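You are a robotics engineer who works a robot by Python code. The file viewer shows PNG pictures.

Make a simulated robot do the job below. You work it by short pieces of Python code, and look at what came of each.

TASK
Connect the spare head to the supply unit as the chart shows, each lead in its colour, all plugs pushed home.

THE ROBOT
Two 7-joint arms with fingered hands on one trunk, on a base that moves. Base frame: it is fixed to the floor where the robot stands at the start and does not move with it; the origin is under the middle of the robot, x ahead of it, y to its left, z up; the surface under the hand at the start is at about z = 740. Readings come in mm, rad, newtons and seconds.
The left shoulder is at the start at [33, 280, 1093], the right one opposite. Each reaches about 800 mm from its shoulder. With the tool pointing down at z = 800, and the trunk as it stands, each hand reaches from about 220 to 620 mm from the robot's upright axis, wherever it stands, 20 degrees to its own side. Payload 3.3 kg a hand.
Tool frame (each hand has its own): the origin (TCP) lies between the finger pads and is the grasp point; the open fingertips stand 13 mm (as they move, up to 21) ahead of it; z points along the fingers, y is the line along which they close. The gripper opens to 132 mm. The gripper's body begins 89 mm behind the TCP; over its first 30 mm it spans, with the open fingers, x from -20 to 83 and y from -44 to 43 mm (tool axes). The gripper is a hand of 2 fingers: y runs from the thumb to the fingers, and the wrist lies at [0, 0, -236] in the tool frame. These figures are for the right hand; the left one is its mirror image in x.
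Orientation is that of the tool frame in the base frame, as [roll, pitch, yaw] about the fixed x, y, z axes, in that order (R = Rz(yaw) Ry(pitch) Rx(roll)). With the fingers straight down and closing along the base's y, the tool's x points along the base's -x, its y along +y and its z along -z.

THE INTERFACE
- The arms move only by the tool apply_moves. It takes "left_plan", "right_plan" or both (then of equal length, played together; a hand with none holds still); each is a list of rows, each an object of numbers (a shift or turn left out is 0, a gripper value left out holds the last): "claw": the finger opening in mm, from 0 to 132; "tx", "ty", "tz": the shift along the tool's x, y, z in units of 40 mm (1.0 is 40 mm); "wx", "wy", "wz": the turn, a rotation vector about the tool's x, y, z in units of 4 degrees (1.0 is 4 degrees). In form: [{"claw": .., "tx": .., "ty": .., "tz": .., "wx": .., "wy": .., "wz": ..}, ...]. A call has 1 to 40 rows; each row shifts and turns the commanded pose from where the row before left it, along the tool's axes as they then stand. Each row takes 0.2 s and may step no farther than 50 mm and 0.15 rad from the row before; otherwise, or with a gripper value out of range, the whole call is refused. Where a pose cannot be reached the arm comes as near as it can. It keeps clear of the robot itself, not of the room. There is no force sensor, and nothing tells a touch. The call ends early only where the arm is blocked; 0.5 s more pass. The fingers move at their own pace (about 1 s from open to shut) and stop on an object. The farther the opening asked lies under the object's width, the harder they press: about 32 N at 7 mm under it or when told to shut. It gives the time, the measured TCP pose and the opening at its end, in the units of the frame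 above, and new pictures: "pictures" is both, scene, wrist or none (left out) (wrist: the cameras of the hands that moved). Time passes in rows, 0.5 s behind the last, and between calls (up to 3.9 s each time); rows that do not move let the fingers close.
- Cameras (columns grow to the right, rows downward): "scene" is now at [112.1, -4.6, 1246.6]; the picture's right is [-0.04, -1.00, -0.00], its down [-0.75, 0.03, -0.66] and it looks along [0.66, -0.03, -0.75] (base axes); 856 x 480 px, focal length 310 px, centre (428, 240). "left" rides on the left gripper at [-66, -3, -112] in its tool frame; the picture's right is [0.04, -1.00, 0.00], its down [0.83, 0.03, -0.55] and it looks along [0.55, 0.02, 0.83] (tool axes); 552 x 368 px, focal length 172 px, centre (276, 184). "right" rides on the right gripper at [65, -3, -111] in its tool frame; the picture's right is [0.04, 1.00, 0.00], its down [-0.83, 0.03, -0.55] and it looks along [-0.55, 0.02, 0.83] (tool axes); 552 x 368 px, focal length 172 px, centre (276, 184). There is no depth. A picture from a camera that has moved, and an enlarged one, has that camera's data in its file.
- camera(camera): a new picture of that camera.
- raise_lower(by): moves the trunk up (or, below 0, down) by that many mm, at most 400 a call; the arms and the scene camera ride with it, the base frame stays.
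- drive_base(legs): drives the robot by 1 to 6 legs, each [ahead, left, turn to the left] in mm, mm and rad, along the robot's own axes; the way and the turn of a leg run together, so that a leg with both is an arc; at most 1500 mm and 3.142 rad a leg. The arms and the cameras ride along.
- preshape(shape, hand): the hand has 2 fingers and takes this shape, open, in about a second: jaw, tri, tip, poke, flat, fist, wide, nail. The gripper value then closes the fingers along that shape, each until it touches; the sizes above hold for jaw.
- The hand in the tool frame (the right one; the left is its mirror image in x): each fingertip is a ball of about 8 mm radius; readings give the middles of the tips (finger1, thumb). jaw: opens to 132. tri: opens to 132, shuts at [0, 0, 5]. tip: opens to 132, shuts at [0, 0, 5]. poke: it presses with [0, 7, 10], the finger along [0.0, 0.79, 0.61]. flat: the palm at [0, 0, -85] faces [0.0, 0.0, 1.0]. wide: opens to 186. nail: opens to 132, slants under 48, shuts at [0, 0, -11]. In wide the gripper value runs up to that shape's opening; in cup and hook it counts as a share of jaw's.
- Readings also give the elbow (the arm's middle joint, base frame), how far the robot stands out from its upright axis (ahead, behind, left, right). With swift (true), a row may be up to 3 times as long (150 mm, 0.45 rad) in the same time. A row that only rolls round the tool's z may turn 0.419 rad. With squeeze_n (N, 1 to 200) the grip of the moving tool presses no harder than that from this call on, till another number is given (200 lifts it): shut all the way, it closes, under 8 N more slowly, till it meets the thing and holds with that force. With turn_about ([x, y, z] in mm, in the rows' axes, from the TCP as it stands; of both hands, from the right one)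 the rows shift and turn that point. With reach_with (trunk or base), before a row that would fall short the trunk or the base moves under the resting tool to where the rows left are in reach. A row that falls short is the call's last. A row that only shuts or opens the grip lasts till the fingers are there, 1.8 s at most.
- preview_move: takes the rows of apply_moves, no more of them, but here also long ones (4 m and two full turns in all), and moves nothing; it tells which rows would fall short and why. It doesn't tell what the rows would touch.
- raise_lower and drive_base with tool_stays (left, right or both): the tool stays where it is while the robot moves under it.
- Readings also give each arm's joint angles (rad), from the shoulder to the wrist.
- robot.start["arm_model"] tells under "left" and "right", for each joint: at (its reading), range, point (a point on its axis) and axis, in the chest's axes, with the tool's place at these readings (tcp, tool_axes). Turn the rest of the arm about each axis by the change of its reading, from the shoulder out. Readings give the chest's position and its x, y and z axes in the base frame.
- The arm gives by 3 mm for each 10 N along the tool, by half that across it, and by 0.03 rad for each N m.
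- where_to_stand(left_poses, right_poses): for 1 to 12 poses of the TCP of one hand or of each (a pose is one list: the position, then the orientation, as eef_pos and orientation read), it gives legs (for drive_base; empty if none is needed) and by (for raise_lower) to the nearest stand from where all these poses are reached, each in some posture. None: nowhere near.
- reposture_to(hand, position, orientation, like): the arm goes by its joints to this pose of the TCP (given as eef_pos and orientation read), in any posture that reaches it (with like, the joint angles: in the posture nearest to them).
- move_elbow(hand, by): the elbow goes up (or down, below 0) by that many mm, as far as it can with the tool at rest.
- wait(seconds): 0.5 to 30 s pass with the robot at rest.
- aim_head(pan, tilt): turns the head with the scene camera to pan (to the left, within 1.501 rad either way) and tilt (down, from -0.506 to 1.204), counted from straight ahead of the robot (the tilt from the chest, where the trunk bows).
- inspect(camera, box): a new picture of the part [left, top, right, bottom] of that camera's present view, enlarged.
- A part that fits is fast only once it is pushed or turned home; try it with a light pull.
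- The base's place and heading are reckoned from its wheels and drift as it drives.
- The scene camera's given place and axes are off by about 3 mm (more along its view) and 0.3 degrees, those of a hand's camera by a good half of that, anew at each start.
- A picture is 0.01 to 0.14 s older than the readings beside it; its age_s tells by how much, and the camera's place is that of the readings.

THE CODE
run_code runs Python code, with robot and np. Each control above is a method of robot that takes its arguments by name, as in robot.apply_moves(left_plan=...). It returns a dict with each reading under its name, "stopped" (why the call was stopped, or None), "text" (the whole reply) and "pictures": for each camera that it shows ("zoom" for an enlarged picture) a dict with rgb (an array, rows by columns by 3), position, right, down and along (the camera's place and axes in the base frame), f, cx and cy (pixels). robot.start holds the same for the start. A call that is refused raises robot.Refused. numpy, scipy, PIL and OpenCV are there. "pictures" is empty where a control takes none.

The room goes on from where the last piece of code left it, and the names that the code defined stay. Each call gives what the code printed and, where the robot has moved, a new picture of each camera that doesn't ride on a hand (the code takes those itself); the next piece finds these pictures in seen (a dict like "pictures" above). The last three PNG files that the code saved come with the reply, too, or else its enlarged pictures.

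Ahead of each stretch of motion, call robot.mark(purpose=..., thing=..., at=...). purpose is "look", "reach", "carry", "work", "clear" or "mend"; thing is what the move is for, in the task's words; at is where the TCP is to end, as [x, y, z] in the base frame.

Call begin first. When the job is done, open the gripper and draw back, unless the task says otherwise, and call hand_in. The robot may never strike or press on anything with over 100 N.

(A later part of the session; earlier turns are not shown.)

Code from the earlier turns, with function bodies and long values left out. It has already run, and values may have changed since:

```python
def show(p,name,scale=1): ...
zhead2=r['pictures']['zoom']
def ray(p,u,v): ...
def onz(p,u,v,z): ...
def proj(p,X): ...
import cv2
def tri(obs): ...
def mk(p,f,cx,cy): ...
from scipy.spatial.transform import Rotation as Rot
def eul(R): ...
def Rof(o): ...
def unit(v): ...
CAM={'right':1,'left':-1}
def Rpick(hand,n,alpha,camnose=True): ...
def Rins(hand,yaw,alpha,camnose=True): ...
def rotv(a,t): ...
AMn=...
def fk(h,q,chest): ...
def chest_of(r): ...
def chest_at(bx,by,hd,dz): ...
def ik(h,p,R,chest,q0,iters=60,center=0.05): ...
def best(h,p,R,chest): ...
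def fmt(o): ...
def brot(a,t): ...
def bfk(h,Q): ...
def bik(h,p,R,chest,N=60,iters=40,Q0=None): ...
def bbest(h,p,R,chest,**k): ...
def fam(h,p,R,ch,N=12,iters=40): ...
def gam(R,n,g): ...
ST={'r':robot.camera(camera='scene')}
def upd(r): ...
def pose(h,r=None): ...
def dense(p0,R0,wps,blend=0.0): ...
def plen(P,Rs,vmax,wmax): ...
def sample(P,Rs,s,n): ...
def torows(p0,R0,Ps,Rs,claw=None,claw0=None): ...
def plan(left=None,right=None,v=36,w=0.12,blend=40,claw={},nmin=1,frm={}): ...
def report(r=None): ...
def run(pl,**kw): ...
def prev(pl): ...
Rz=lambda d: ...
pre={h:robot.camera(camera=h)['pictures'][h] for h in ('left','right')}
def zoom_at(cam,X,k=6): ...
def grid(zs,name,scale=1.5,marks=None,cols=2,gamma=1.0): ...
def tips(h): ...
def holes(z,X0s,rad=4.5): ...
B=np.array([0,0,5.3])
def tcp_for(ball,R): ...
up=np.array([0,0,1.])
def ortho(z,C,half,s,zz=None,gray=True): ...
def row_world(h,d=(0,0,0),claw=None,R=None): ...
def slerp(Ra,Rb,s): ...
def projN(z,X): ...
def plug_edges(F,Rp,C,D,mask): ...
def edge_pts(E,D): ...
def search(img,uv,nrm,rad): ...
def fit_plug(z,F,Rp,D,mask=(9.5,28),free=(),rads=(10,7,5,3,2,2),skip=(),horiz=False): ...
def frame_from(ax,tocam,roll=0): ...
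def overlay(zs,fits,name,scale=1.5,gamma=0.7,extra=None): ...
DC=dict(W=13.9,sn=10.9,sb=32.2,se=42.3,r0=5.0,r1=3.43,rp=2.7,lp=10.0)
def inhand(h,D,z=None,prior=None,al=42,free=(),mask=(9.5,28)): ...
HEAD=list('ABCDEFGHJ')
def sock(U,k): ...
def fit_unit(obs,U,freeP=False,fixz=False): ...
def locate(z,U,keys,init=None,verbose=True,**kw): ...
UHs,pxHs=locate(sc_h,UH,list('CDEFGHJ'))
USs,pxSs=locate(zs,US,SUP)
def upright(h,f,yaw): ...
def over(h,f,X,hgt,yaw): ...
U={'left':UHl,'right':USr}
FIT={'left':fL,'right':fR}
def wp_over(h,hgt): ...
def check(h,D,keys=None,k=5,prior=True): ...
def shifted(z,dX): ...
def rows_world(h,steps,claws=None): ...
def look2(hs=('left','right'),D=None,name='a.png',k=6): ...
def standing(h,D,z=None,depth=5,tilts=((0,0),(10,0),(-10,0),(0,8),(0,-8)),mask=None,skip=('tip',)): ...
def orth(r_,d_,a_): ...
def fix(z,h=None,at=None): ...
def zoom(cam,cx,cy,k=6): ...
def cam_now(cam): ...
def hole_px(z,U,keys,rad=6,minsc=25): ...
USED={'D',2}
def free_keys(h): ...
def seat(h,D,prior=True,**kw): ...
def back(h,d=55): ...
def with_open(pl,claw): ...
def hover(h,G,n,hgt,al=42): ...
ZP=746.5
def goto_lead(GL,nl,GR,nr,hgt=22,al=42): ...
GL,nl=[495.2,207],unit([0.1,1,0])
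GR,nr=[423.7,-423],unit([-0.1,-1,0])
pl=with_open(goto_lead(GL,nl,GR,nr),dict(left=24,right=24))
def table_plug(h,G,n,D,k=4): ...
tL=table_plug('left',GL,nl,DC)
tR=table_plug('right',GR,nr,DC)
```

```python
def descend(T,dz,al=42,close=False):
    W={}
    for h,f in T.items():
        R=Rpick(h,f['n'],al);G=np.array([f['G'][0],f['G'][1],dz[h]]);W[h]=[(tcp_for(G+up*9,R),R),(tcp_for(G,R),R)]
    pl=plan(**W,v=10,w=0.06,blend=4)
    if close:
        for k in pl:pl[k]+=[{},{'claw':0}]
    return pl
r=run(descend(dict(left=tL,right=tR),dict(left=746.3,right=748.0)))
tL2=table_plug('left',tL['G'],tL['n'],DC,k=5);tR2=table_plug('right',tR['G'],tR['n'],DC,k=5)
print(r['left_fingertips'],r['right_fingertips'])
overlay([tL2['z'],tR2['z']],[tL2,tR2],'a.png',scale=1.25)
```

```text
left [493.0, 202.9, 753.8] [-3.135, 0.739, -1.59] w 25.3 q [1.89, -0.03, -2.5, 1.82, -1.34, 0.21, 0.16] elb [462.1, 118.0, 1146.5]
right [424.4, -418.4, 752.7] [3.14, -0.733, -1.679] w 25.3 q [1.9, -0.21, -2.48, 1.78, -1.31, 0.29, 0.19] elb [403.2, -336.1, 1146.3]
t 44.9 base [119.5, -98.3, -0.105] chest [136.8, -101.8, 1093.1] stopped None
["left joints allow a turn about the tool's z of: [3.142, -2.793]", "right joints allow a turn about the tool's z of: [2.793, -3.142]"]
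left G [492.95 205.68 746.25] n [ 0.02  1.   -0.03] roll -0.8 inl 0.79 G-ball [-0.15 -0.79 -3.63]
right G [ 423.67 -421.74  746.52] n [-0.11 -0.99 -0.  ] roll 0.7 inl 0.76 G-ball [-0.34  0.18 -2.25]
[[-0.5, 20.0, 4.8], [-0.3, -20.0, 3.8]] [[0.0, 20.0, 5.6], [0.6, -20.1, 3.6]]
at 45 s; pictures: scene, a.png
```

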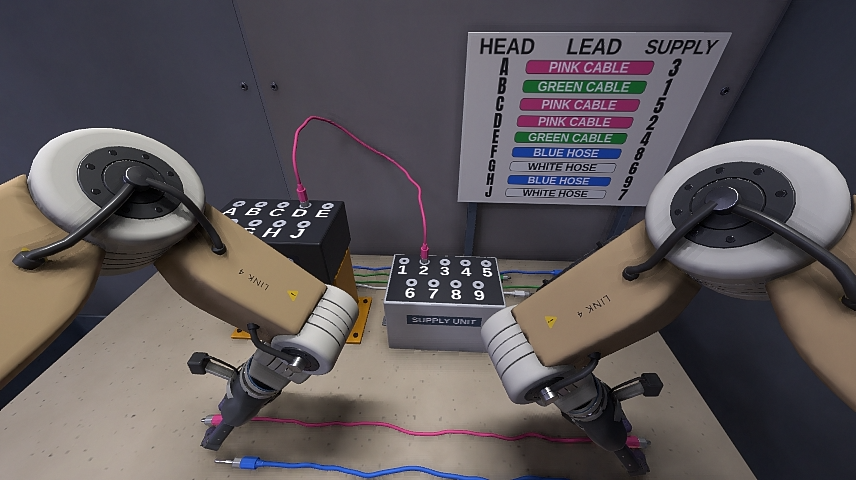

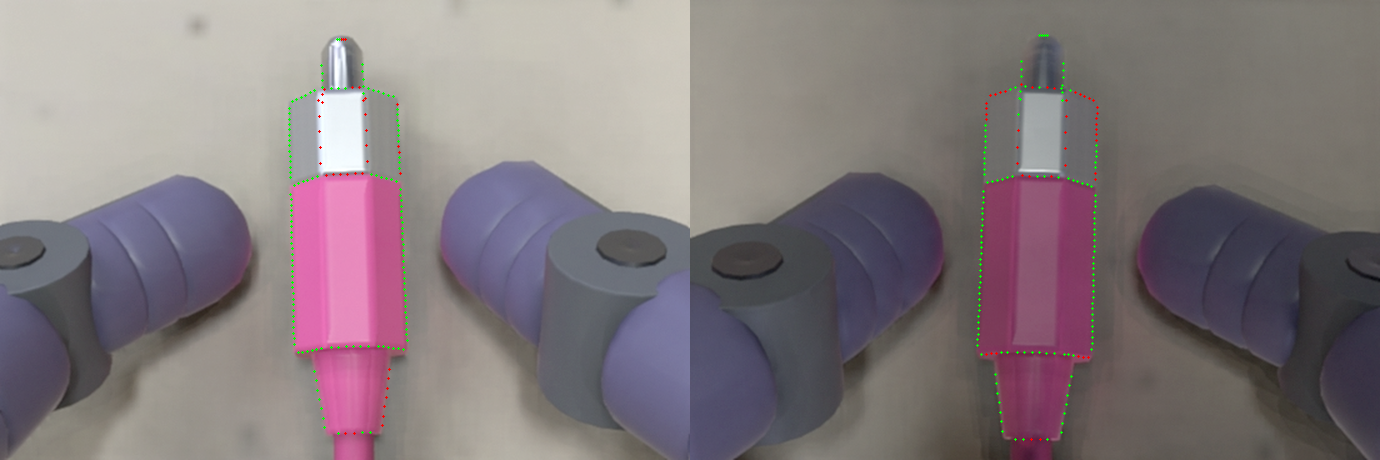

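```python
r=run(dict(left_plan=[{'claw':0}],right_plan=[{'claw':0}]))
for h in ('left','right'): FIT[h]=inhand(h,DC)
overlay([FIT['left']['z'],FIT['right']['z']],[None,None],'a.png',scale=1.0)
K={'left':'C','right':5};YAW={'left':-14,'right':0}
def carry_plan(hgt=30,pre_al=38,lift=50):
    W={}
    for h in ('left','right'):
        p,R=pose(h);f=dict(FIT[h]);D=f['D'];a=np.radians(pre_al);n=np.array([np.cos(a)*CAM[h],0,np.sin(a)]);c=np.array([np.sin(a)*CAM[h],0,-np.cos(a)])
        f.update(al=pre_al,axt=-n,tipt=B-5.5*c+(f['s']+D['lp'])*n)
        X=sock(U[h],K[h]);pe,Re=over(h,f,X,hgt,YAW[h])
        inward=np.array([0,-12 if h=='left' else 14,0])
        mid=pe+np.array([-150,0,45 if h=='left' else 40])
        W[h]=[(p+up*lift+inward,slerp(R,Re,0.06)),(mid,slerp(R,Re,0.9)),(pe,Re)]
    return plan(**W,v=32,w=0.11,blend=40)
pl=carry_plan(hgt=22);r=prev(pl)
```

```text
left [494.3, 203.4, 755.3] [-3.128, 0.74, -1.59] w 9.5 q [1.89, -0.03, -2.5, 1.82, -1.34, 0.21, 0.16] elb [465.4, 117.2, 1143.4]
right [426.2, -419.3, 753.4] [-3.137, -0.733, -1.685] w 13.0 q [1.91, -0.21, -2.48, 1.78, -1.31, 0.29, 0.2] elb [403.2, -336.1, 1146.3]
t 45.6 base [119.6, -98.3, -0.105] chest [137.1, -102.3, 1091.6] stopped None
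["left joints allow a turn about the tool's z of: [3.142, -2.793]", "right joints allow a turn about the tool's z of: [2.793, -3.142]"]
left tip_t [-17.43   0.98  28.64] alpha 41.7 side -0.1 s 18.8 off 5.8 inl 0.85 rms 0.33 tip [494.32 235.6  745.9 ] ax [-0.03 -1.   -0.01] {}
right tip_t [19.63  0.29 26.16] alpha 42.5 side -0.5 s 18.9 off 2.1 inl 0.62 rms 0.24 tip [ 422.38 -451.16  747.1 ] ax [0.1  0.99 0.01] {}
{'left_plan': 24, 'right_plan': 24} every row is in reach
left fingertips at the last pose, as now bent (base frame): [[735.0, 109.0, 1033.0], [741.0, 138.0, 1034.0]]
right fingertips at the last pose, as now bent (base frame): [[691.0, -239.0, 917.0], [691.0, -269.0, 917.0]]
at 46 s; pictures: scene, a.png
```

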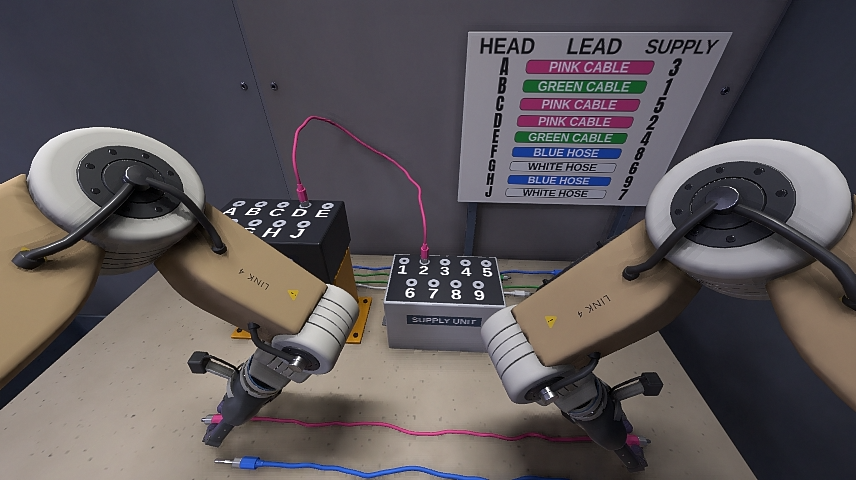

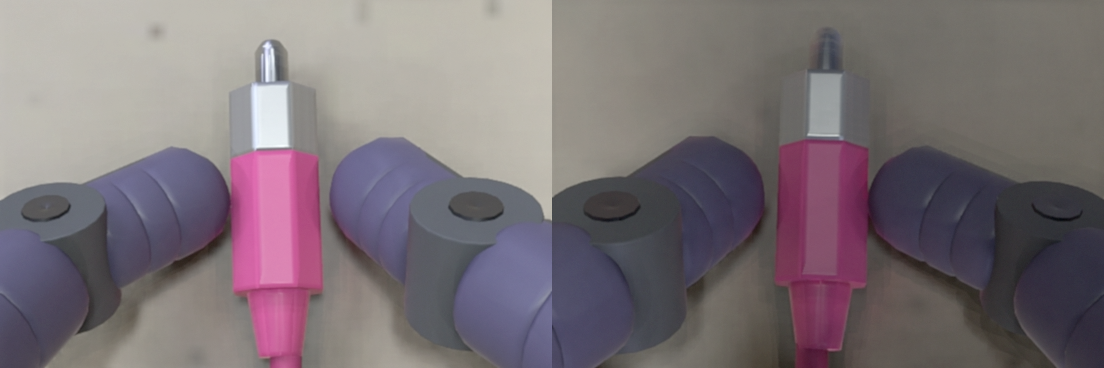

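```python
print(r['left_fingertips'] if 'left_fingertips' in r else ST['r']['left_fingertips'],ST['r']['right_fingertips'])
r=run(dict(left_plan=rows_world('left',[(0,0,1.6),(0,0,1.4),(0,0,0)]),right_plan=rows_world('right',[(0,0,0.4),(0,0,0.3),(0,0,0)])))
print(r['left_fingertips'],r['right_fingertips'])
for h in ('left','right'): FIT[h]=inhand(h,DC)
overlay([FIT['left']['z'],FIT['right']['z']],[None,None],'a.png',scale=1.0)
```

```text
[[-0.9, 13.9, 6.1], [0.3, -15.0, 5.1]] [[-0.4, 14.4, 5.0], [-0.6, -15.5, 4.7]]
left [491.7, 202.1, 754.4] [-3.139, 0.733, -1.596] w 10.1 q [1.89, -0.03, -2.5, 1.82, -1.34, 0.21, 0.16] elb [464.6, 119.9, 1143.8]
right [424.4, -419.4, 753.6] [3.138, -0.733, -1.68] w 10.4 q [1.91, -0.21, -2.48, 1.78, -1.31, 0.29, 0.2] elb [403.2, -336.1, 1146.3]
t 46.7 base [119.5, -98.3, -0.105] chest [137.5, -102.0, 1091.4] stopped None
["left joints allow a turn about the tool's z of: [3.142, -2.793]", "right joints allow a turn about the tool's z of: [2.793, -3.142]"]
[[0.1, 12.6, 4.0], [0.2, -12.1, 4.5]] [[0.3, 11.2, 3.9], [0.3, -12.4, 4.5]]
left tip_t [-16.86  -0.45  26.95] alpha 43.6 side -2.2 s 17.4 off 4.0 inl 0.78 rms 0.37 tip [492.99 232.64 745.65] ax [-0.06 -1.    0.03] {}
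right tip_t [19.16 -0.44 25.15] alpha 42.7 side -0.7 s 17.8 off 1.6 inl 0.72 rms 0.24 tip [ 421.36 -450.32  747.72] ax [0.1  1.   0.01] {}
at 47 s; pictures: scene, a.png
```

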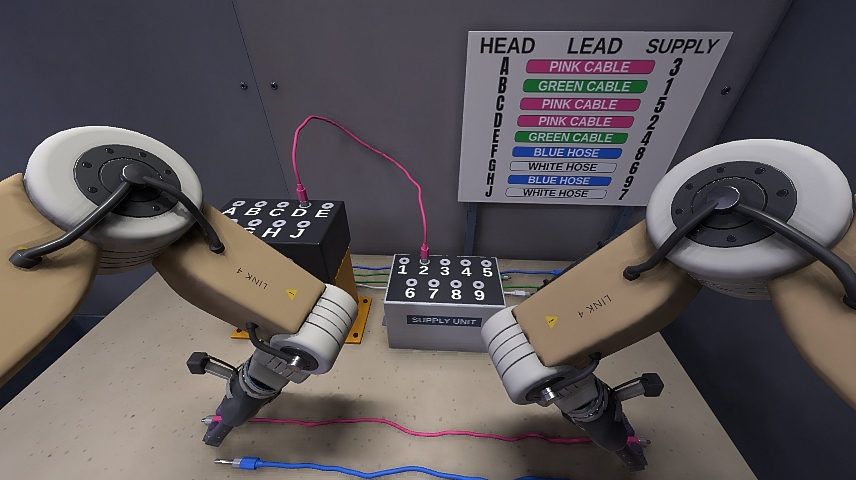

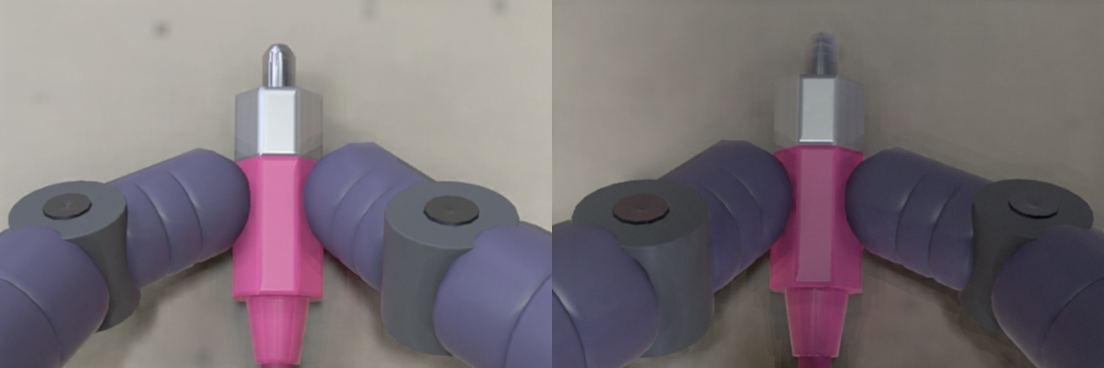

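```python
pl=carry_plan(hgt=20);r=prev(pl)
def check(h,D,prior=True):
    f=inhand(h,D,prior=FIT[h] if prior else None,al=38);FIT[h]=f
    X=sock(U[h],K[h]);z=zoom_at(h,X+[-15,0,0],1.8)
    keys=free_keys(h)+([K[h]] if f['tip'][2]-X[2]>5 else [])
    V,px=locate(z,U[h],keys);U[h]=V
    X=sock(V,K[h]);d=f['tip']-X
    print(h,'tip minus hole',d,'tilt deg',np.degrees(f['ax'][:2]))
    return f,z,d
def look2(hs=('left','right'),D=None,name='a.png',k=3.5,prior=True):
    out={}
    for h in hs: out[h]=check(h,D or DC,prior)[2]
    zz=[zoom_at(h,FIT[h]['F'],k) for h in hs]
    ff=[dict(uv=projN(z,FIT[h]['F']+edge_pts(plug_edges(FIT[h]['F'],FIT[h]['R'],z['position'],FIT[h]['D'],(9.5,28)),FIT[h]['D'])[0]@FIT[h]['R'].T)[::3],ok=[True]*999) for h,z in zip(hs,zz)]
    overlay(zz,ff,name,extra=[[FIT[h]['tip'],sock(U[h],K[h])] for h in hs],gamma=0.7,scale=1.25)
    return out
if 'short' not in r['text']:
    robot.mark(purpose='carry',thing='pink cable',at=(sock(U['right'],5)+up*45).tolist())
    r=run(pl);print(r['left_fingertips'],r['right_fingertips'])
    d=look2(prior=False)
```

```text
{'left_plan': 24, 'right_plan': 24} every row is in reach
left fingertips at the last pose, as now bent (base frame): [[734.0, 110.0, 1036.0], [739.0, 134.0, 1036.0]]
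right fingertips at the last pose, as now bent (base frame): [[691.0, -241.0, 917.0], [691.0, -264.0, 917.0]]
left [734.4, 123.4, 1037.8] [3.133, -0.912, -0.236] w 0.1 q [2.36, 0.78, -2.04, 1.82, -0.93, -0.21, 0.89] elb [379.5, 342.5, 1230.7]
right [687.0, -253.3, 919.7] [3.138, 0.901, 3.137] w 0.0 q [2.12, 0.11, -2.12, 1.71, -0.94, -0.49, 1.47] elb [384.8, -419.0, 1215.8]
t 52.7 base [119.5, -98.3, -0.105] chest [137.5, -99.8, 1092.4] stopped None
["left joints allow a turn about the tool's z of: [4.014, -2.269]", "right joints allow a turn about the tool's z of: [1.92, -4.712]"]
[[0.0, 4.3, 4.0], [-0.4, -4.2, 2.7]] [[-0.2, 3.8, 4.0], [0.2, -6.0, 4.5]]
left tip_t [-22.42  -2.51  22.78] alpha 28.2 side -0.9 s 18.4 off 4.7 inl 0.05 rms 0.01 tip [ 739.12  124.64 1006.11] ax [ 0.16 -0.05  0.99] {}
holes ['A', 'B', 'F', 'G', 'H', 'J', 'C'] o [751.14 198.88 988.9 ] th -6.32 rms 0.048
left tip minus hole [-3.1   6.25 17.22] tilt deg [ 9.04 -2.83]
right tip_t [ 4.83  0.92 36.98] alpha 67.0 side -2.1 s 21.3 off 7.0 inl 0.38 rms 0.39 tip [ 712.99 -252.37  892.96] ax [-0.48  0.04  0.88] {}
holes [3, 4, 8, 9, 5] o [717.05 -89.11 870.7 ] th -6.46 rms 0.076
right tip minus hole [14.16 -2.33 22.25] tilt deg [-27.41   2.04]
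at 53 s; pictures: scene, a.png
```

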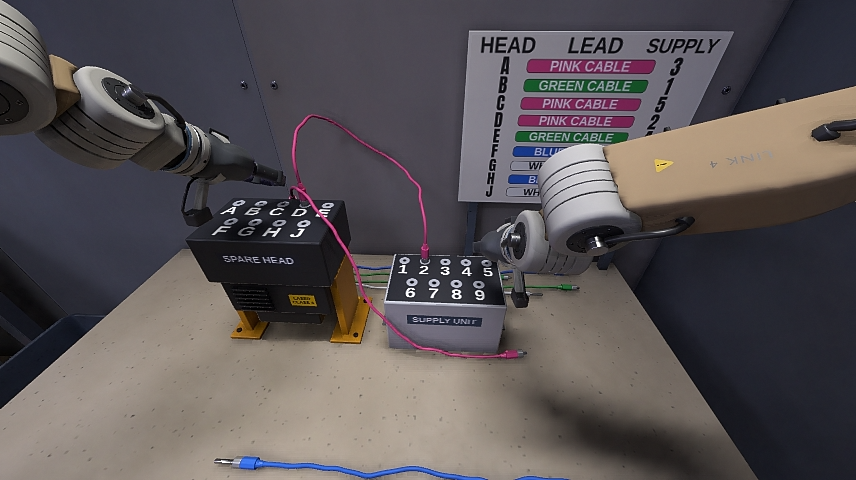

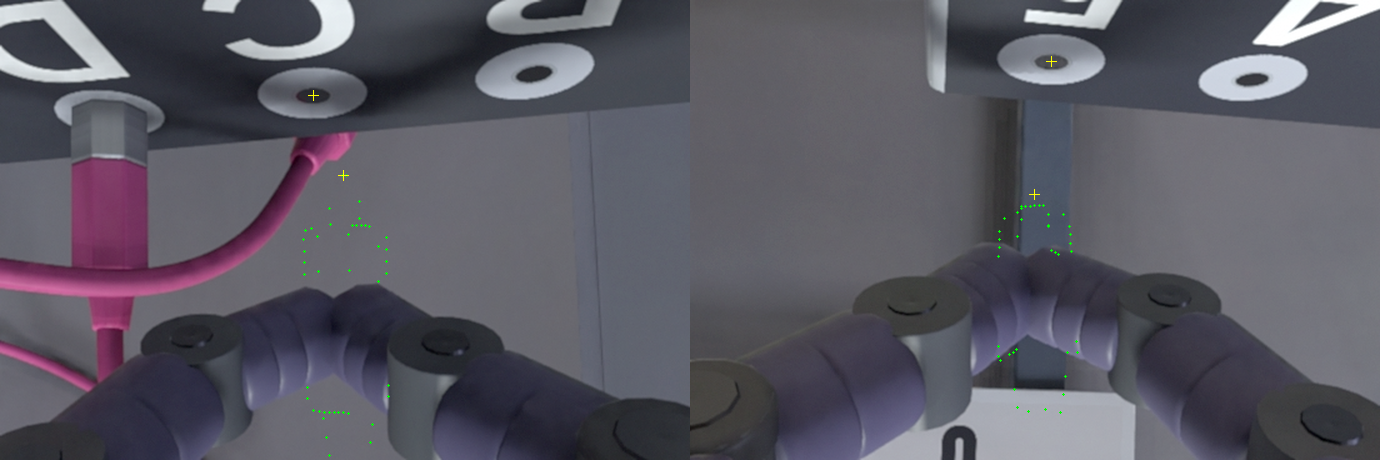

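```python
a=cam_now('left');b=cam_now('right')
grid([a,b],'a.png',gamma=0.75,scale=1.5)
s1_=zoom('scene',310,215,5);s2_=zoom('scene',450,340,4);grid([s1_,s2_],'b.png',gamma=0.8)
print(onz(s2_,0,0,747))
sc=cam_now('scene')
for uv in ((526,353),(501,355),(470,357),(440,352),(410,340)):print(uv,onz(sc,*uv,745))
```

```text
[803.21  65.3  747.  ]
(526, 353) [ 582.48 -313.57  745.  ]
(501, 355) [ 580.99 -265.11  745.  ]
(470, 357) [ 580.16 -205.99  745.  ]
(440, 352) [ 594.04 -150.77  745.  ]
(410, 340) [624.32 -94.08 745.  ]
at 53 s; pictures: a.png, b.png
```

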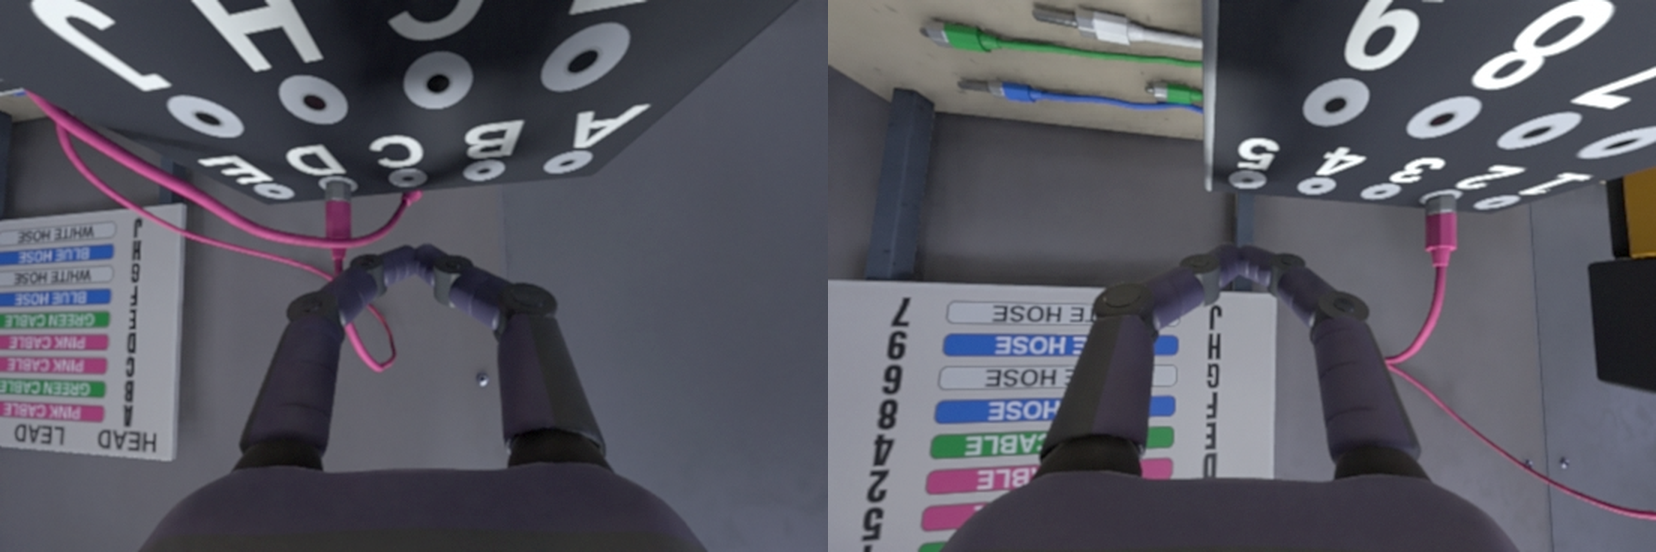

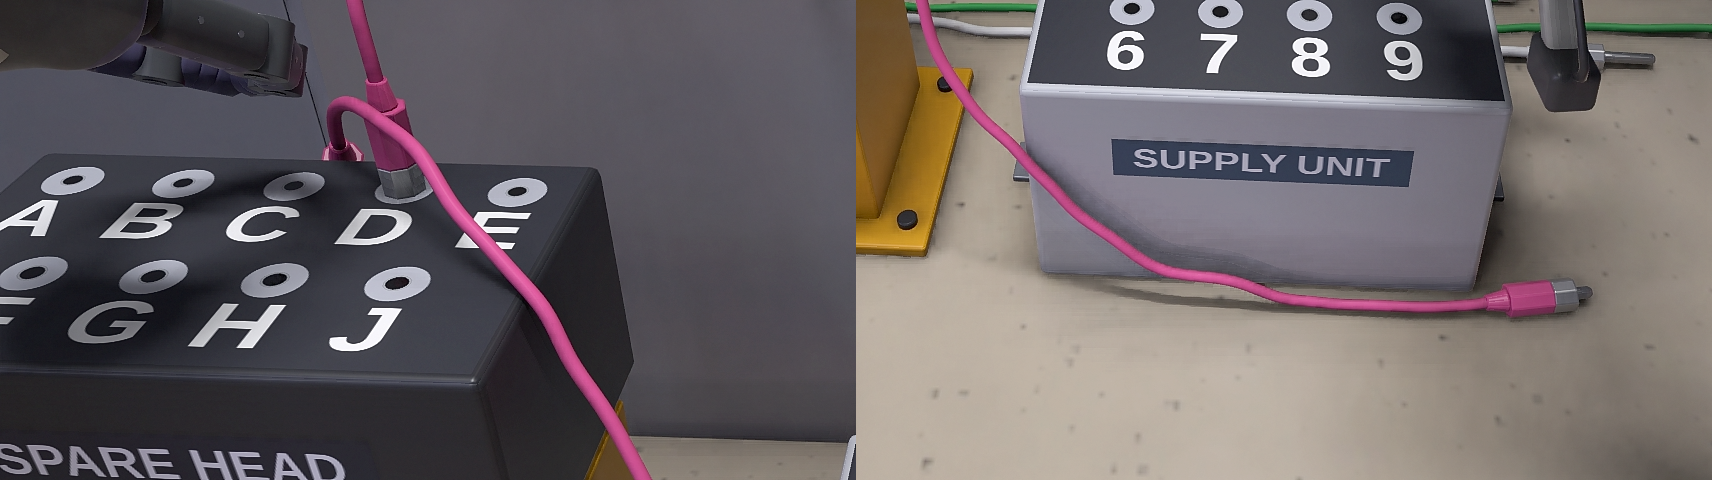

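```python
V,px=locate(s1_,UHs,list('ABCEFGHJ'));UHs=V
s1s=shifted(s1_,sock(U['left'],'D')-sock(UHs,'D'))
ptsL=np.array([(410,200),(402,213),(388,229),(370,239),(345,243),(315,242),(280,234),(245,219),(215,203),(180,184),(150,166),(120,150),(90,132),(60,116),(30,96)])/1.5
ptsS=np.array([(339,145),(336,125),(338,110),(350,103),(368,112),(395,135),(420,157),(435,185),(452,210),(480,238),(510,270),(535,297),(555,338),(585,385),(615,425),(642,478)],float)
def densify(P,n=400):
    s=np.r_[0,np.cumsum(np.linalg.norm(np.diff(P,axis=0),axis=1))];t=np.linspace(0,s[-1],n);return np.c_[np.interp(t,s,P[:,0]),np.interp(t,s,P[:,1])]
DL=densify(ptsL)
for u,v in ptsS:
    es=[tri([(a,*q),(s1s,u,v)]) for q in DL[::2]];e=np.array([x[1][0] for x in es])
    loc=[i for i in range(len(e)) if (i==0 or e[i]<=e[i-1]) and (i==len(e)-1 or e[i]<=e[i+1]) and e[i]<1.5]
    print((u,v),[(es[i][0].round(0).tolist(),round(e[i],1)) for i in loc])
for nm,uv in dict(BL=(43,154),BR=(596,169),FR=(476,381)).items(): print(nm,onz(s1s,*uv,989))
print(sock(U['left'],'D'),sock(U['left'],'C'))
```

```text
holes ['A', 'B', 'C', 'E', 'F', 'G', 'H', 'J'] o [752.13 203.38 990.52] th -6.16 rms 0.051
(np.float64(339.0), np.float64(145.0)) [([771.0, 111.0, 990.0], np.float64(0.0)), ([698.0, 80.0, 1027.0], np.float64(0.0))]
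(np.float64(336.0), np.float64(125.0)) [([764.0, 107.0, 1002.0], np.float64(0.2)), ([712.0, 85.0, 1027.0], np.float64(0.1))]
(np.float64(338.0), np.float64(110.0)) [([756.0, 101.0, 1011.0], np.float64(0.0)), ([729.0, 90.0, 1024.0], np.float64(0.0))]
(np.float64(350.0), np.float64(103.0)) [([755.0, 96.0, 1015.0], np.float64(0.0)), ([741.0, 91.0, 1021.0], np.float64(0.0))]
(np.float64(368.0), np.float64(112.0)) [([777.0, 99.0, 1000.0], np.float64(0.0)), ([728.0, 80.0, 1024.0], np.float64(0.0))]
(np.float64(395.0), np.float64(135.0)) [([804.0, 102.0, 977.0], np.float64(0.1)), ([713.0, 67.0, 1023.0], np.float64(0.1))]
(np.float64(420.0), np.float64(157.0)) [([704.0, 58.0, 1019.0], np.float64(0.0))]
(np.float64(435.0), np.float64(185.0)) [([693.0, 51.0, 1014.0], np.float64(0.1))]
(np.float64(452.0), np.float64(210.0)) [([686.0, 45.0, 1009.0], np.float64(0.1))]
(np.float64(480.0), np.float64(238.0)) [([679.0, 36.0, 1003.0], np.float64(0.0))]
(np.float64(510.0), np.float64(270.0)) [([671.0, 26.0, 995.0], np.float64(0.1))]
(np.float64(535.0), np.float64(297.0)) [([664.0, 18.0, 989.0], np.float64(0.1))]
(np.float64(555.0), np.float64(338.0)) []
(np.float64(585.0), np.float64(385.0)) []
(np.float64(615.0), np.float64(425.0)) []
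(np.float64(642.0), np.float64(478.0)) []
BL [771.51 218.51 989.  ]
BR [748.36  12.64 989.  ]
FR [619.02  27.02 989.  ]
[737.76  78.15 988.9 ] [742.22 118.39 988.9 ]
at 53 s; pictures: none, as the robot has not moved
```

```python
def hand_spheres(h,w):
    S=[]
    for sg in (-1,1):
        S+=[(0,sg*(w/2+8),5,9),(5,sg*(w/2+20),-15,10),(-5,sg*(w/2+20),-15,10),(0,sg*(w/2+28),-33,10),(5,sg*(w/2+34),-52,12),(-5,sg*(w/2+34),-52,12),(0,sg*36,-75,13),(0,sg*22,-110,25)]
    S+=[(0,0,-135,34),(0,0,-175,42),(0,0,-236,52),(69,0,-119,21),(42,0,-122,10)]
    S=np.array(S,float);S[:,0]*=CAM[h];return S
def box_d(P,V,u0,u1,v0,v1,z0,z1):
    th=V['th'];u=np.array([np.sin(th),-np.cos(th),0]);v=np.array([-np.cos(th),-np.sin(th),0]);D=P-V['o']
    q=np.stack([np.maximum(u0-D@u,D@u-u1),np.maximum(v0-D@v,D@v-v1),np.maximum(z0-P[...,2],P[...,2]-z1)],-1)
    return np.linalg.norm(np.maximum(q,0),axis=-1)+np.minimum(q.max(-1),0)
def obstacles(P):
    H_,S_=U['left'],U['right']
    o={'table':box_d(P,S_,-650,490,-175,445,700,740),'supply':box_d(P,S_,-23,185,-20,108,740,S_['o'][2]),'head':box_d(P,H_,-26,189,-20,111,740,H_['o'][2]),
       'wall':box_d(P,S_,-900,900,-400,-165,0,2500),'rwall':box_d(P,S_,585,900,-400,1200,0,2500)}
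    for k in USED:
        X=sock(H_ if k in HEAD else S_,k);dz=np.maximum(P[...,2]-X[2]-33,0);o['plug%s'%k]=np.hypot(np.hypot(P[...,0]-X[0],P[...,1]-X[1]),dz)-7.5
    return o
def poses_of(h,rows,frm=None):
    p,R=frm or pose(h);out=[]
    for r_ in rows:
        p=p+R@np.array([r_.get(k,0) for k in ('tx','ty','tz')])*40;R=R@Rot.from_rotvec(np.radians(4*np.array([r_.get(k,0) for k in ('wx','wy','wz')]))).as_matrix();out.append((p,R))
    return out
def clear(pl,w=24,arm=True,thr=30):
    ch=chest_of(ST['r'])
    for key,rows in pl.items():
        h=key.split('_')[0];S=hand_spheres(h,w);res={};q=np.array(ST['r'][h+'_joint angles']);mm=9
        for i,(p,R) in enumerate(poses_of(h,rows)):
            P=p+S[:,:3]@R.T;rad=S[:,3]
            if arm:
                Q,err,mg,J=bik(h,p,R,ch,Q0=q[None],iters=12);q=Q[0];J=J[0];mm=min(mm,mg[0] if err[0]<3 else -err[0]/100)
                P=np.vstack([P,[J[4],(J[4]+J[3])/2,J[3],(J[3]+J[1])/2]]);rad=np.r_[rad,50,48,62,55]
            for k,d in obstacles(P).items():
                d=d-rad;j=d.argmin()
                if d[j]<res.get(k,(1e9,))[0]:res[k]=(round(float(d[j]),1),i,int(j))
        print(h,'margin %.2f'%mm,{k:v for k,v in res.items() if v[0]<thr})
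nc=unit([0.74,0.67,0]);PC=np.array([699.,55,1016.5])
for al in (20,30,40):
    for yw in (0,-15):
        o=fam('left',tcp_for(PC,Rpick('left',Rz(yw)@nc,al)),Rpick('left',Rz(yw)@nc,al),chest_of(ST['r']));print(al,yw,fmt(o))
s2s=shifted(s2_,sock(U['right'],9)-sock(USs,9))
Tp=onz(s2s,1591-856,294,747);Te=onz(s2s,1487-856,304,747);nR2=unit(Tp-Te);GR2=Tp-nR2*(9.7+16);print(Tp,Te,nR2,GR2,np.linalg.norm(Tp-Te))
for al in (-10,0): print(al,fmt(fam('right',GR2+up*5,Rpick('right',nR2,al),chest_of(ST['r']))))
```

```text
20 0 err 159 m -1.59 q [2.32, -0.29, -2.57, 0.73, -1.19, 1.11, -1.46] elb [400.0, 56.0, 1247.0]
20 -15 err 0 m 0.09 q [2.34, -0.13, -2.48, 0.85, -1.28, 0.81, -1.73] elb [410.0, 98.0, 1260.0]
30 0 err 0 m 0.04 q [2.32, -0.27, -2.53, 0.83, -1.36, 0.71, -1.45] elb [403.0, 62.0, 1247.0]
30 -15 err 0 m 0.21 q [2.41, -0.05, -2.32, 1.17, -1.26, 0.48, -1.5] elb [401.0, 120.0, 1280.0]
40 0 err 0 m 0.09 q [2.35, -0.27, -2.43, 1.03, -1.38, 0.47, -1.28] elb [396.0, 60.0, 1256.0]
40 -15 err 0 m 0.21 q [2.44, -0.05, -2.29, 1.38, -1.25, 0.26, -1.31] elb [394.0, 121.0, 1287.0]
[ 577.47 -315.07  747.  ] [ 575.05 -264.56  747.  ] [ 0.05 -1.    0.  ] [ 576.24 -289.4   747.  ] 50.56719960323527
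-10 err 0 m 0.46 q [1.78, 0.2, -2.08, 1.22, -1.01, 0.4, -0.63] elb [408.0, -444.0, 1120.0]
0 err 0 m 0.37 q [1.81, 0.04, -2.16, 1.16, -1.09, 0.38, -0.57] elb [414.0, -399.0, 1128.0]
at 53 s; pictures: none, as the robot has not moved
```

```python
robot.mark(purpose='mend',thing='pink cable',at=[GR2[0],GR2[1],770])
r=upd(robot.preshape(shape='nail',hand='right'));report(r);print(r['right_fingertips'])
ncl=Rz(-13)@nc;RLc=Rpick('left',ncl,31);RRc=Rpick('right',nR2,-9)
pL,RL0=pose('left');pR,RR0=pose('right')
wl=[(pL+[-30,0,32],slerp(RL0,RLc,0.1)),([680,75,1075],slerp(RL0,RLc,0.75)),(tcp_for(PC,RLc)-RLc[:,2]*30,RLc)]
wr=[(pR+[-70,-35,20],slerp(RR0,RRc,0.15)),([555,-320,880],slerp(RR0,RRc,0.85)),([570,-298,820],RRc),([GR2[0],GR2[1]-2,766],RRc)]
pl=plan(left=wl,right=wr,claw=dict(left=22,right=26),v=30,w=0.13,blend=40);r=prev(pl);clear(pl,w=26)
```

```text
left [734.6, 122.9, 1037.9] [3.133, -0.912, -0.236] w 0.1 q [2.36, 0.78, -2.04, 1.82, -0.93, -0.21, 0.89] elb [378.4, 338.8, 1233.2]
right [687.0, -253.3, 919.7] [3.138, 0.901, 3.137] w 124.9 q [2.12, 0.11, -2.12, 1.71, -0.94, -0.49, 1.47] elb [384.8, -419.0, 1215.8]
t 53.6 base [119.5, -98.3, -0.105] chest [137.5, -99.9, 1092.4] stopped None
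[[-0.2, 69.3, 6.5], [0.1, -72.1, 6.2]]
{'left_plan': 22, 'right_plan': 22} every row is in reach
left fingertips at the last pose, as now bent (base frame): [[682.0, 51.0, 1044.0], [686.0, 43.0, 1045.0]]
right fingertips at the last pose, as now bent (base frame): [[506.0, -293.0, 759.0], [652.0, -286.0, 760.0]]
left margin 0.19 {'plugD': (15.5, 0, 8)}
right margin 0.44 {'table': (12.1, 21, 8), 'supply': (14.0, 21, 2), 'rwall': (21.8, 9, 23)}
at 54 s; pictures: scene
```

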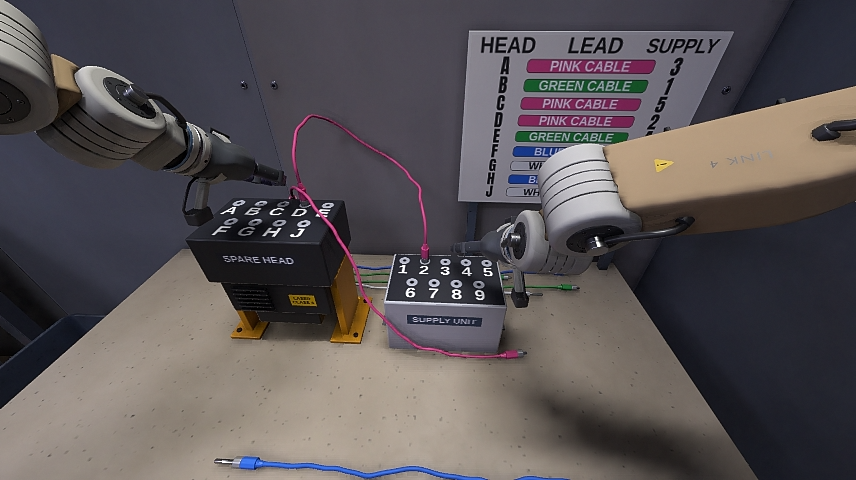

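```python
pic2=mk(zhead2,309.9,428,240)
sc=cam_now('scene')
def vline(obs):
    A=[];b=[]
    for p,u,v in obs:
        o,d=ray(p,u,v);n=np.array([-d[1],d[0]]);n/=np.linalg.norm(n);A.append(n);b.append(n@o[:2])
    return np.linalg.lstsq(np.array(A),np.array(b),rcond=None)[0]
print('corner',vline([(pic2,594,2),(pic2,573,165),(sc,790,3),(sc,690,150)]))
# wall foot seen by the right camera from the first hover
for uv in ((578,128),(640,65),(705,5)): print(onz(pre['right'],uv[0]/1.5,uv[1]/1.5,0))
for uv in ((565,240),(700,260),(825,275)): print('b',onz(pre['right'],uv[0]/1.5,uv[1]/1.5,0))
print('table corners',onz(pre['right'],578/1.5,92/1.5,740),onz(pre['right'],1,2,740))
z=zoom('scene',720,110,2);grid([z],'a.png',gamma=0.6)
```

```text
corner [ 540.37 -426.28]
[ -277.22 -1014.98     0.  ]
[ -530.73 -1288.68    -0.  ]
[ -805.71 -1559.88     0.  ]
b [-227.7  -564.71    0.  ]
b [-766.76 -505.13    0.  ]
b [-1276.08  -462.9      0.  ]
table corners [ 217.74 -558.73  740.  ] [ 769.02 -617.02  740.  ]
at 54 s; pictures: a.png
```

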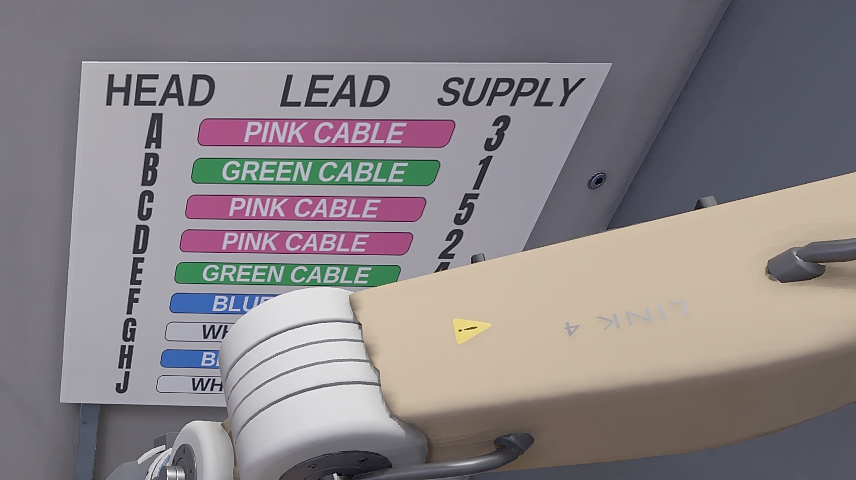

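```python
o,d=ray(sc,793,1);S_=U['right'];th=S_['th'];uu=np.array([np.sin(th),-np.cos(th),0]);vv=np.array([-np.cos(th),-np.sin(th),0])
t=(-185-(o-S_['o'])@vv)/(d@vv);X=o+t*d;print(X,(X-S_['o'])@uu)
def track(h,p,R,ch,q,n=8):
    m=AMn[h];lo,hi=m['rng'][:,0],m['rng'][:,1];q=q.copy()
    for it in range(n):
        pp,RR,P,A=fk(h,q,ch);e=np.r_[(p-pp)/300,Rot.from_matrix(R@RR.T).as_rotvec()];J=np.vstack([np.cross(A,pp-P).T/300,A.T])
        mg=np.minimum(q-lo,hi-q);W=np.clip(mg/0.4,0.02,1)**1.5
        dq=W*(J.T@np.linalg.solve((J*W)@J.T+1e-5*np.eye(6),e));q=np.clip(q+dq/max(1,np.abs(dq).max()/0.3),lo,hi)
    pp,RR,P,A=fk(h,q,ch);return q,np.linalg.norm(p-pp)+300*Rot.from_matrix(R@RR.T).magnitude(),np.minimum(q-lo,hi-q).min(),P
_obst=obstacles
def obstacles(P):
    o=_obst(P);o['rwall']=box_d(P,U['right'],570,900,-400,1500,0,2500);return o
def clear(pl,w=24,thr=30,ch=None,frm={},q0={}):
    ch=ch or chest_of(ST['r']);out={}
    for key,rows in pl.items():
        h=key.split('_')[0];S=hand_spheres(h,w);res={};q=np.array(q0.get(h,ST['r'][h+'_joint angles']));mm=9
        for i,(p,R) in enumerate(poses_of(h,rows,frm.get(h))):
            q,err,mg,J=track(h,p,R,ch,q);mm=min(mm,mg if err<3 else -err/100)
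            P=np.vstack([p+S[:,:3]@R.T,[J[4],(J[4]+J[3])/2,J[3],(J[3]+J[1])/2]]);rad=np.r_[S[:,3],50,48,62,55]
            for k,d in obstacles(P).items():
                d=d-rad;j=d.argmin()
                if d[j]<res.get(k,(1e9,))[0]:res[k]=(round(float(d[j]),1),i,int(j))
        print(h,'margin %.2f'%mm,{k:v for k,v in res.items() if v[0]<thr},'end q',q.round(2).tolist(),'elb',J[3].round());out[h]=q
    return out
clear(pl,w=26,thr=100)
r=run(pl);print(r['left_fingertips'],r['right_fingertips'])
a=zoom('left',276,170,2.2);b=zoom('right',276,175,3)
grid([a,b],'a.png',gamma=0.7,marks=[[PC],[GR2]])
```

```text
[ 831.34 -724.17 1283.3 ] 618.1710112518523
left margin 0.11 {'head': (42.6, 0, 8), 'plugD': (15.5, 0, 8)} end q [2.53, -0.13, -2.46, 1.21, -1.15, 0.63, -1.39] elb [ 375.  101. 1300.]
right margin 0.18 {'table': (12.1, 21, 8), 'supply': (14.0, 21, 2), 'rwall': (22.5, 9, 23), 'plug2': (91.5, 0, 10)} end q [1.95, 0.13, -2.38, 1.32, -0.71, 0.54, -0.41] elb [ 404. -427. 1162.]
left [682.1, 46.0, 1047.0] [3.131, 0.537, -2.641] w 23.4 q [2.52, -0.11, -2.41, 1.21, -1.21, 0.61, -1.42] elb [374.8, 104.7, 1299.9]
right [578.2, -291.7, 765.2] [-3.134, 0.157, -1.52] w 27.6 q [1.89, 0.17, -2.22, 1.3, -0.88, 0.47, -0.51] elb [403.7, -439.2, 1147.8]
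t 59.3 base [119.5, -98.3, -0.105] chest [137.8, -102.3, 1092.3] stopped None
["left joints allow a turn about the tool's z of: [1.571, -4.538]", "right joints allow a turn about the tool's z of: [3.84, -2.618]"]
[[0.7, 19.4, 5.1], [0.3, -20.5, 3.8]] [[0.0, 20.5, -10.8], [-0.2, -22.2, -11.1]]
at 59 s; pictures: scene, a.png
```

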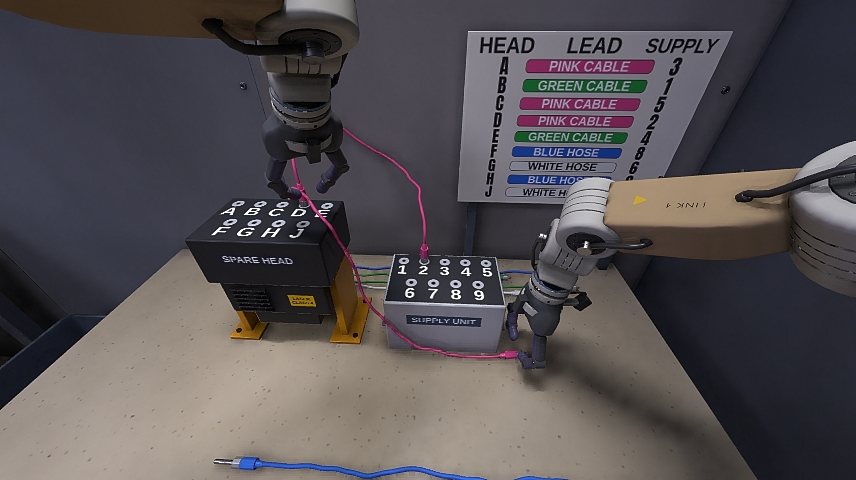

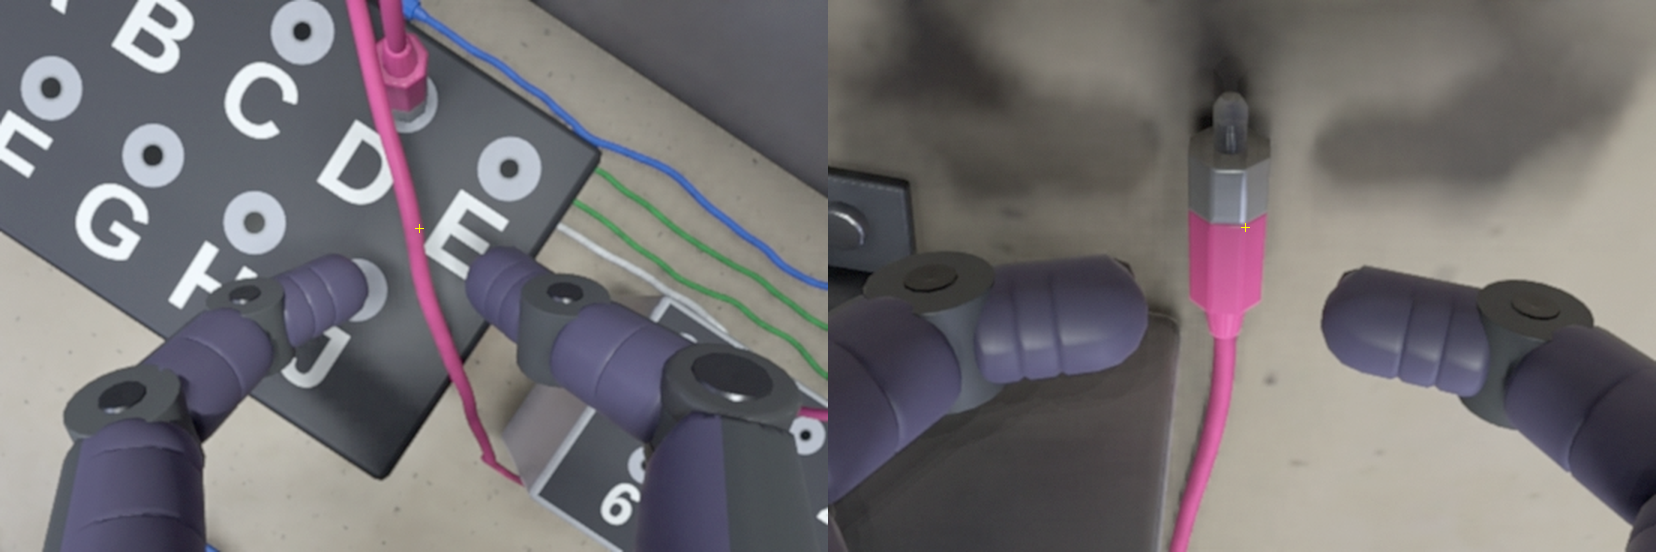

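```python
def pinkmask(rgb):
    h=cv2.cvtColor(rgb,cv2.COLOR_RGB2HSV);return (h[...,0]>155)&(h[...,0]<176)&(h[...,1]>80)&(h[...,2]>40)
a=zoom('left',276,165,4);m=pinkmask(a['rgb'])
cl=[]
for v in range(40,360,25):
    xs=np.where(m[v,200:360])[0]+200
    if len(xs):
        g=np.split(xs,np.where(np.diff(xs)>1)[0]+1)[0];cl.append((g.mean()+0.5,v+0.5,len(g)))
DS=densify(ptsS,600)
V,px=locate(zoom('left',276,110,2),U['left'],['C','E','G','H','J','B'])
s1t=shifted(s1_,sock(V,'D')-sock(UHs,'D'))
for u,v,w in cl:
    es=[tri([(a,u,v),(s1t,*q)]) for q in DS];i=np.argmin([x[1][0] for x in es]);X=es[i][0]
    print(round(u),v,w,X,round(es[i][1][0],2),'dia',round(w*((X-a['position'])@a['along'])/a['f'],2))
p,R=pose('left');print('ball',p+R@B)
tR=table_plug('right',GR2,nR2,DC)
overlay([a,tR['z']],[None,tR],'a.png',scale=1.2)
```

```text
holes ['C', 'E', 'G', 'H', 'J', 'B'] o [750.56 200.44 988.44] th -6.50 rms 0.838
248 40.5 24 [ 715.96   72.02 1022.04] 0.04 dia 5.32
256 65.5 24 [ 712.07   68.15 1020.94] 0.01 dia 5.37
262 90.5 25 [ 707.9    64.43 1020.19] 0.02 dia 5.63
268 115.5 25 [ 703.57   60.79 1019.78] 0.03 dia 5.65
274 140.5 24 [ 699.42   57.33 1016.92] 0.01 dia 5.53
278 165.5 22 [ 694.99   54.16 1012.89] 0.01 dia 5.21
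282 190.5 23 [ 690.33   50.63 1010.2 ] 0.02 dia 5.55
288 215.5 23 [ 685.53   46.88 1007.75] 0.0 dia 5.64
296 240.5 24 [ 680.97   42.26 1005.6 ] 0.03 dia 5.96
306 265.5 23 [ 676.38   37.15 1002.53] 0.02 dia 5.83
316 290.5 23 [671.61  31.8  998.97] 0.03 dia 5.95
326 315.5 21 [666.62  26.07 994.81] 0.02 dia 5.57
336 340.5 19 [661.42  19.84 990.05] 0.0 dia 5.18
ball [ 684.45   47.35 1042.45]
right G [ 579.5  -287.81  747.77] n [ 0.05 -1.    0.  ] roll -0.3 inl 0.82 G-ball [  1.3    3.06 -12.19]
at 59 s; pictures: a.png
```

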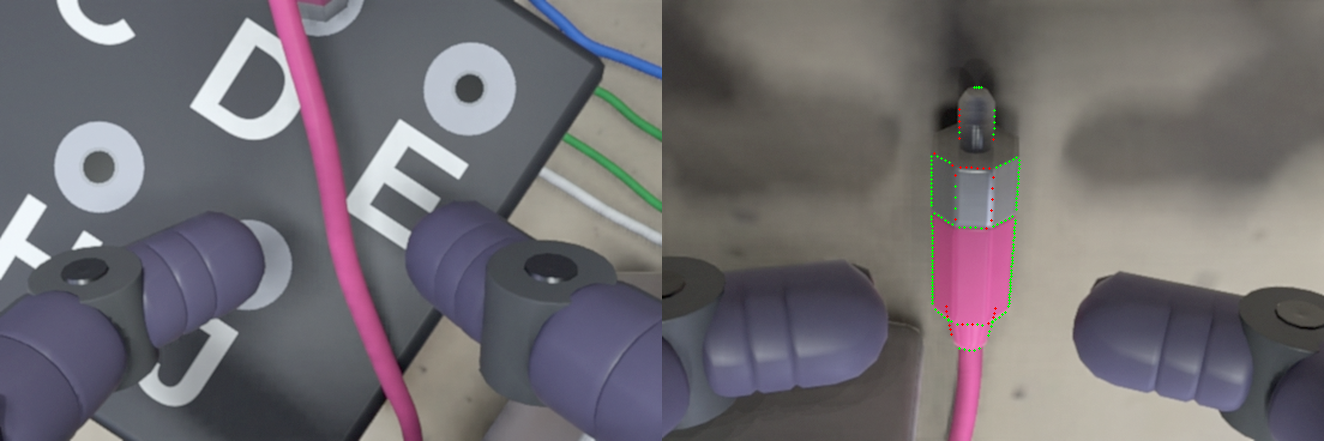

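```python
Bn=np.array([0,-0.3,-11.])
RRc=Rpick('right',tR['n'],-6);RLc=Rpick('left',unit([0.82,0.57,0]),31)
gR=np.array([579.5,-289.6,750.2]);gL=np.array([702,59.3,1016.8])
pl=plan(left=[(tcp_for(gL,RLc)-RLc[:,2]*12,RLc),(tcp_for(gL,RLc),RLc)],right=[(gR-RRc@Bn+up*10,RRc),(gR-RRc@Bn,RRc)],v=9,w=0.06,blend=4)
for k in pl:pl[k]+=[{},{'claw':0},{},{}]
r=run(pl,squeeze_n=10);print(r['left_fingertips'],r['right_fingertips'])
tR3=table_plug('right',tR['G'],tR['n'],DC,k=5);p,R=pose('right');print('G-ball',tR3['G']-(p+R@Bn))
overlay([zoom('left',276,172,5),zoom('right',276,190,4)],[None,None],'a.png',scale=1.2)
```

```text
left [699.4, 57.5, 1022.9] [3.137, 0.545, -2.532] w 0.0 q [2.43, -0.14, -2.46, 1.12, -1.22, 0.6, -1.38] elb [392.6, 92.5, 1278.7]
right [578.9, -286.1, 738.9] [3.14, 0.108, -1.521] w 9.3 q [1.81, 0.11, -2.2, 1.22, -0.95, 0.42, -0.54] elb [409.2, -419.3, 1125.4]
t 62.6 base [119.5, -98.3, -0.105] chest [138.4, -102.1, 1091.6] stopped None
["left joints allow a turn about the tool's z of: [1.571, -4.538]", "right joints allow a turn about the tool's z of: [3.84, -2.618]"]
[[-0.5, 7.0, 5.8], [0.3, -8.3, 6.3]] [[-0.6, 11.1, -11.6], [-0.1, -14.6, -11.9]]
right G [ 580.53 -286.82  749.  ] n [ 0.05 -1.    0.04] roll 0.3 inl 0.68 G-ball [ 1.67 -1.29 15.37]
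G-ball [ 1.25  0.45 -0.83]
at 63 s; pictures: scene, a.png
```

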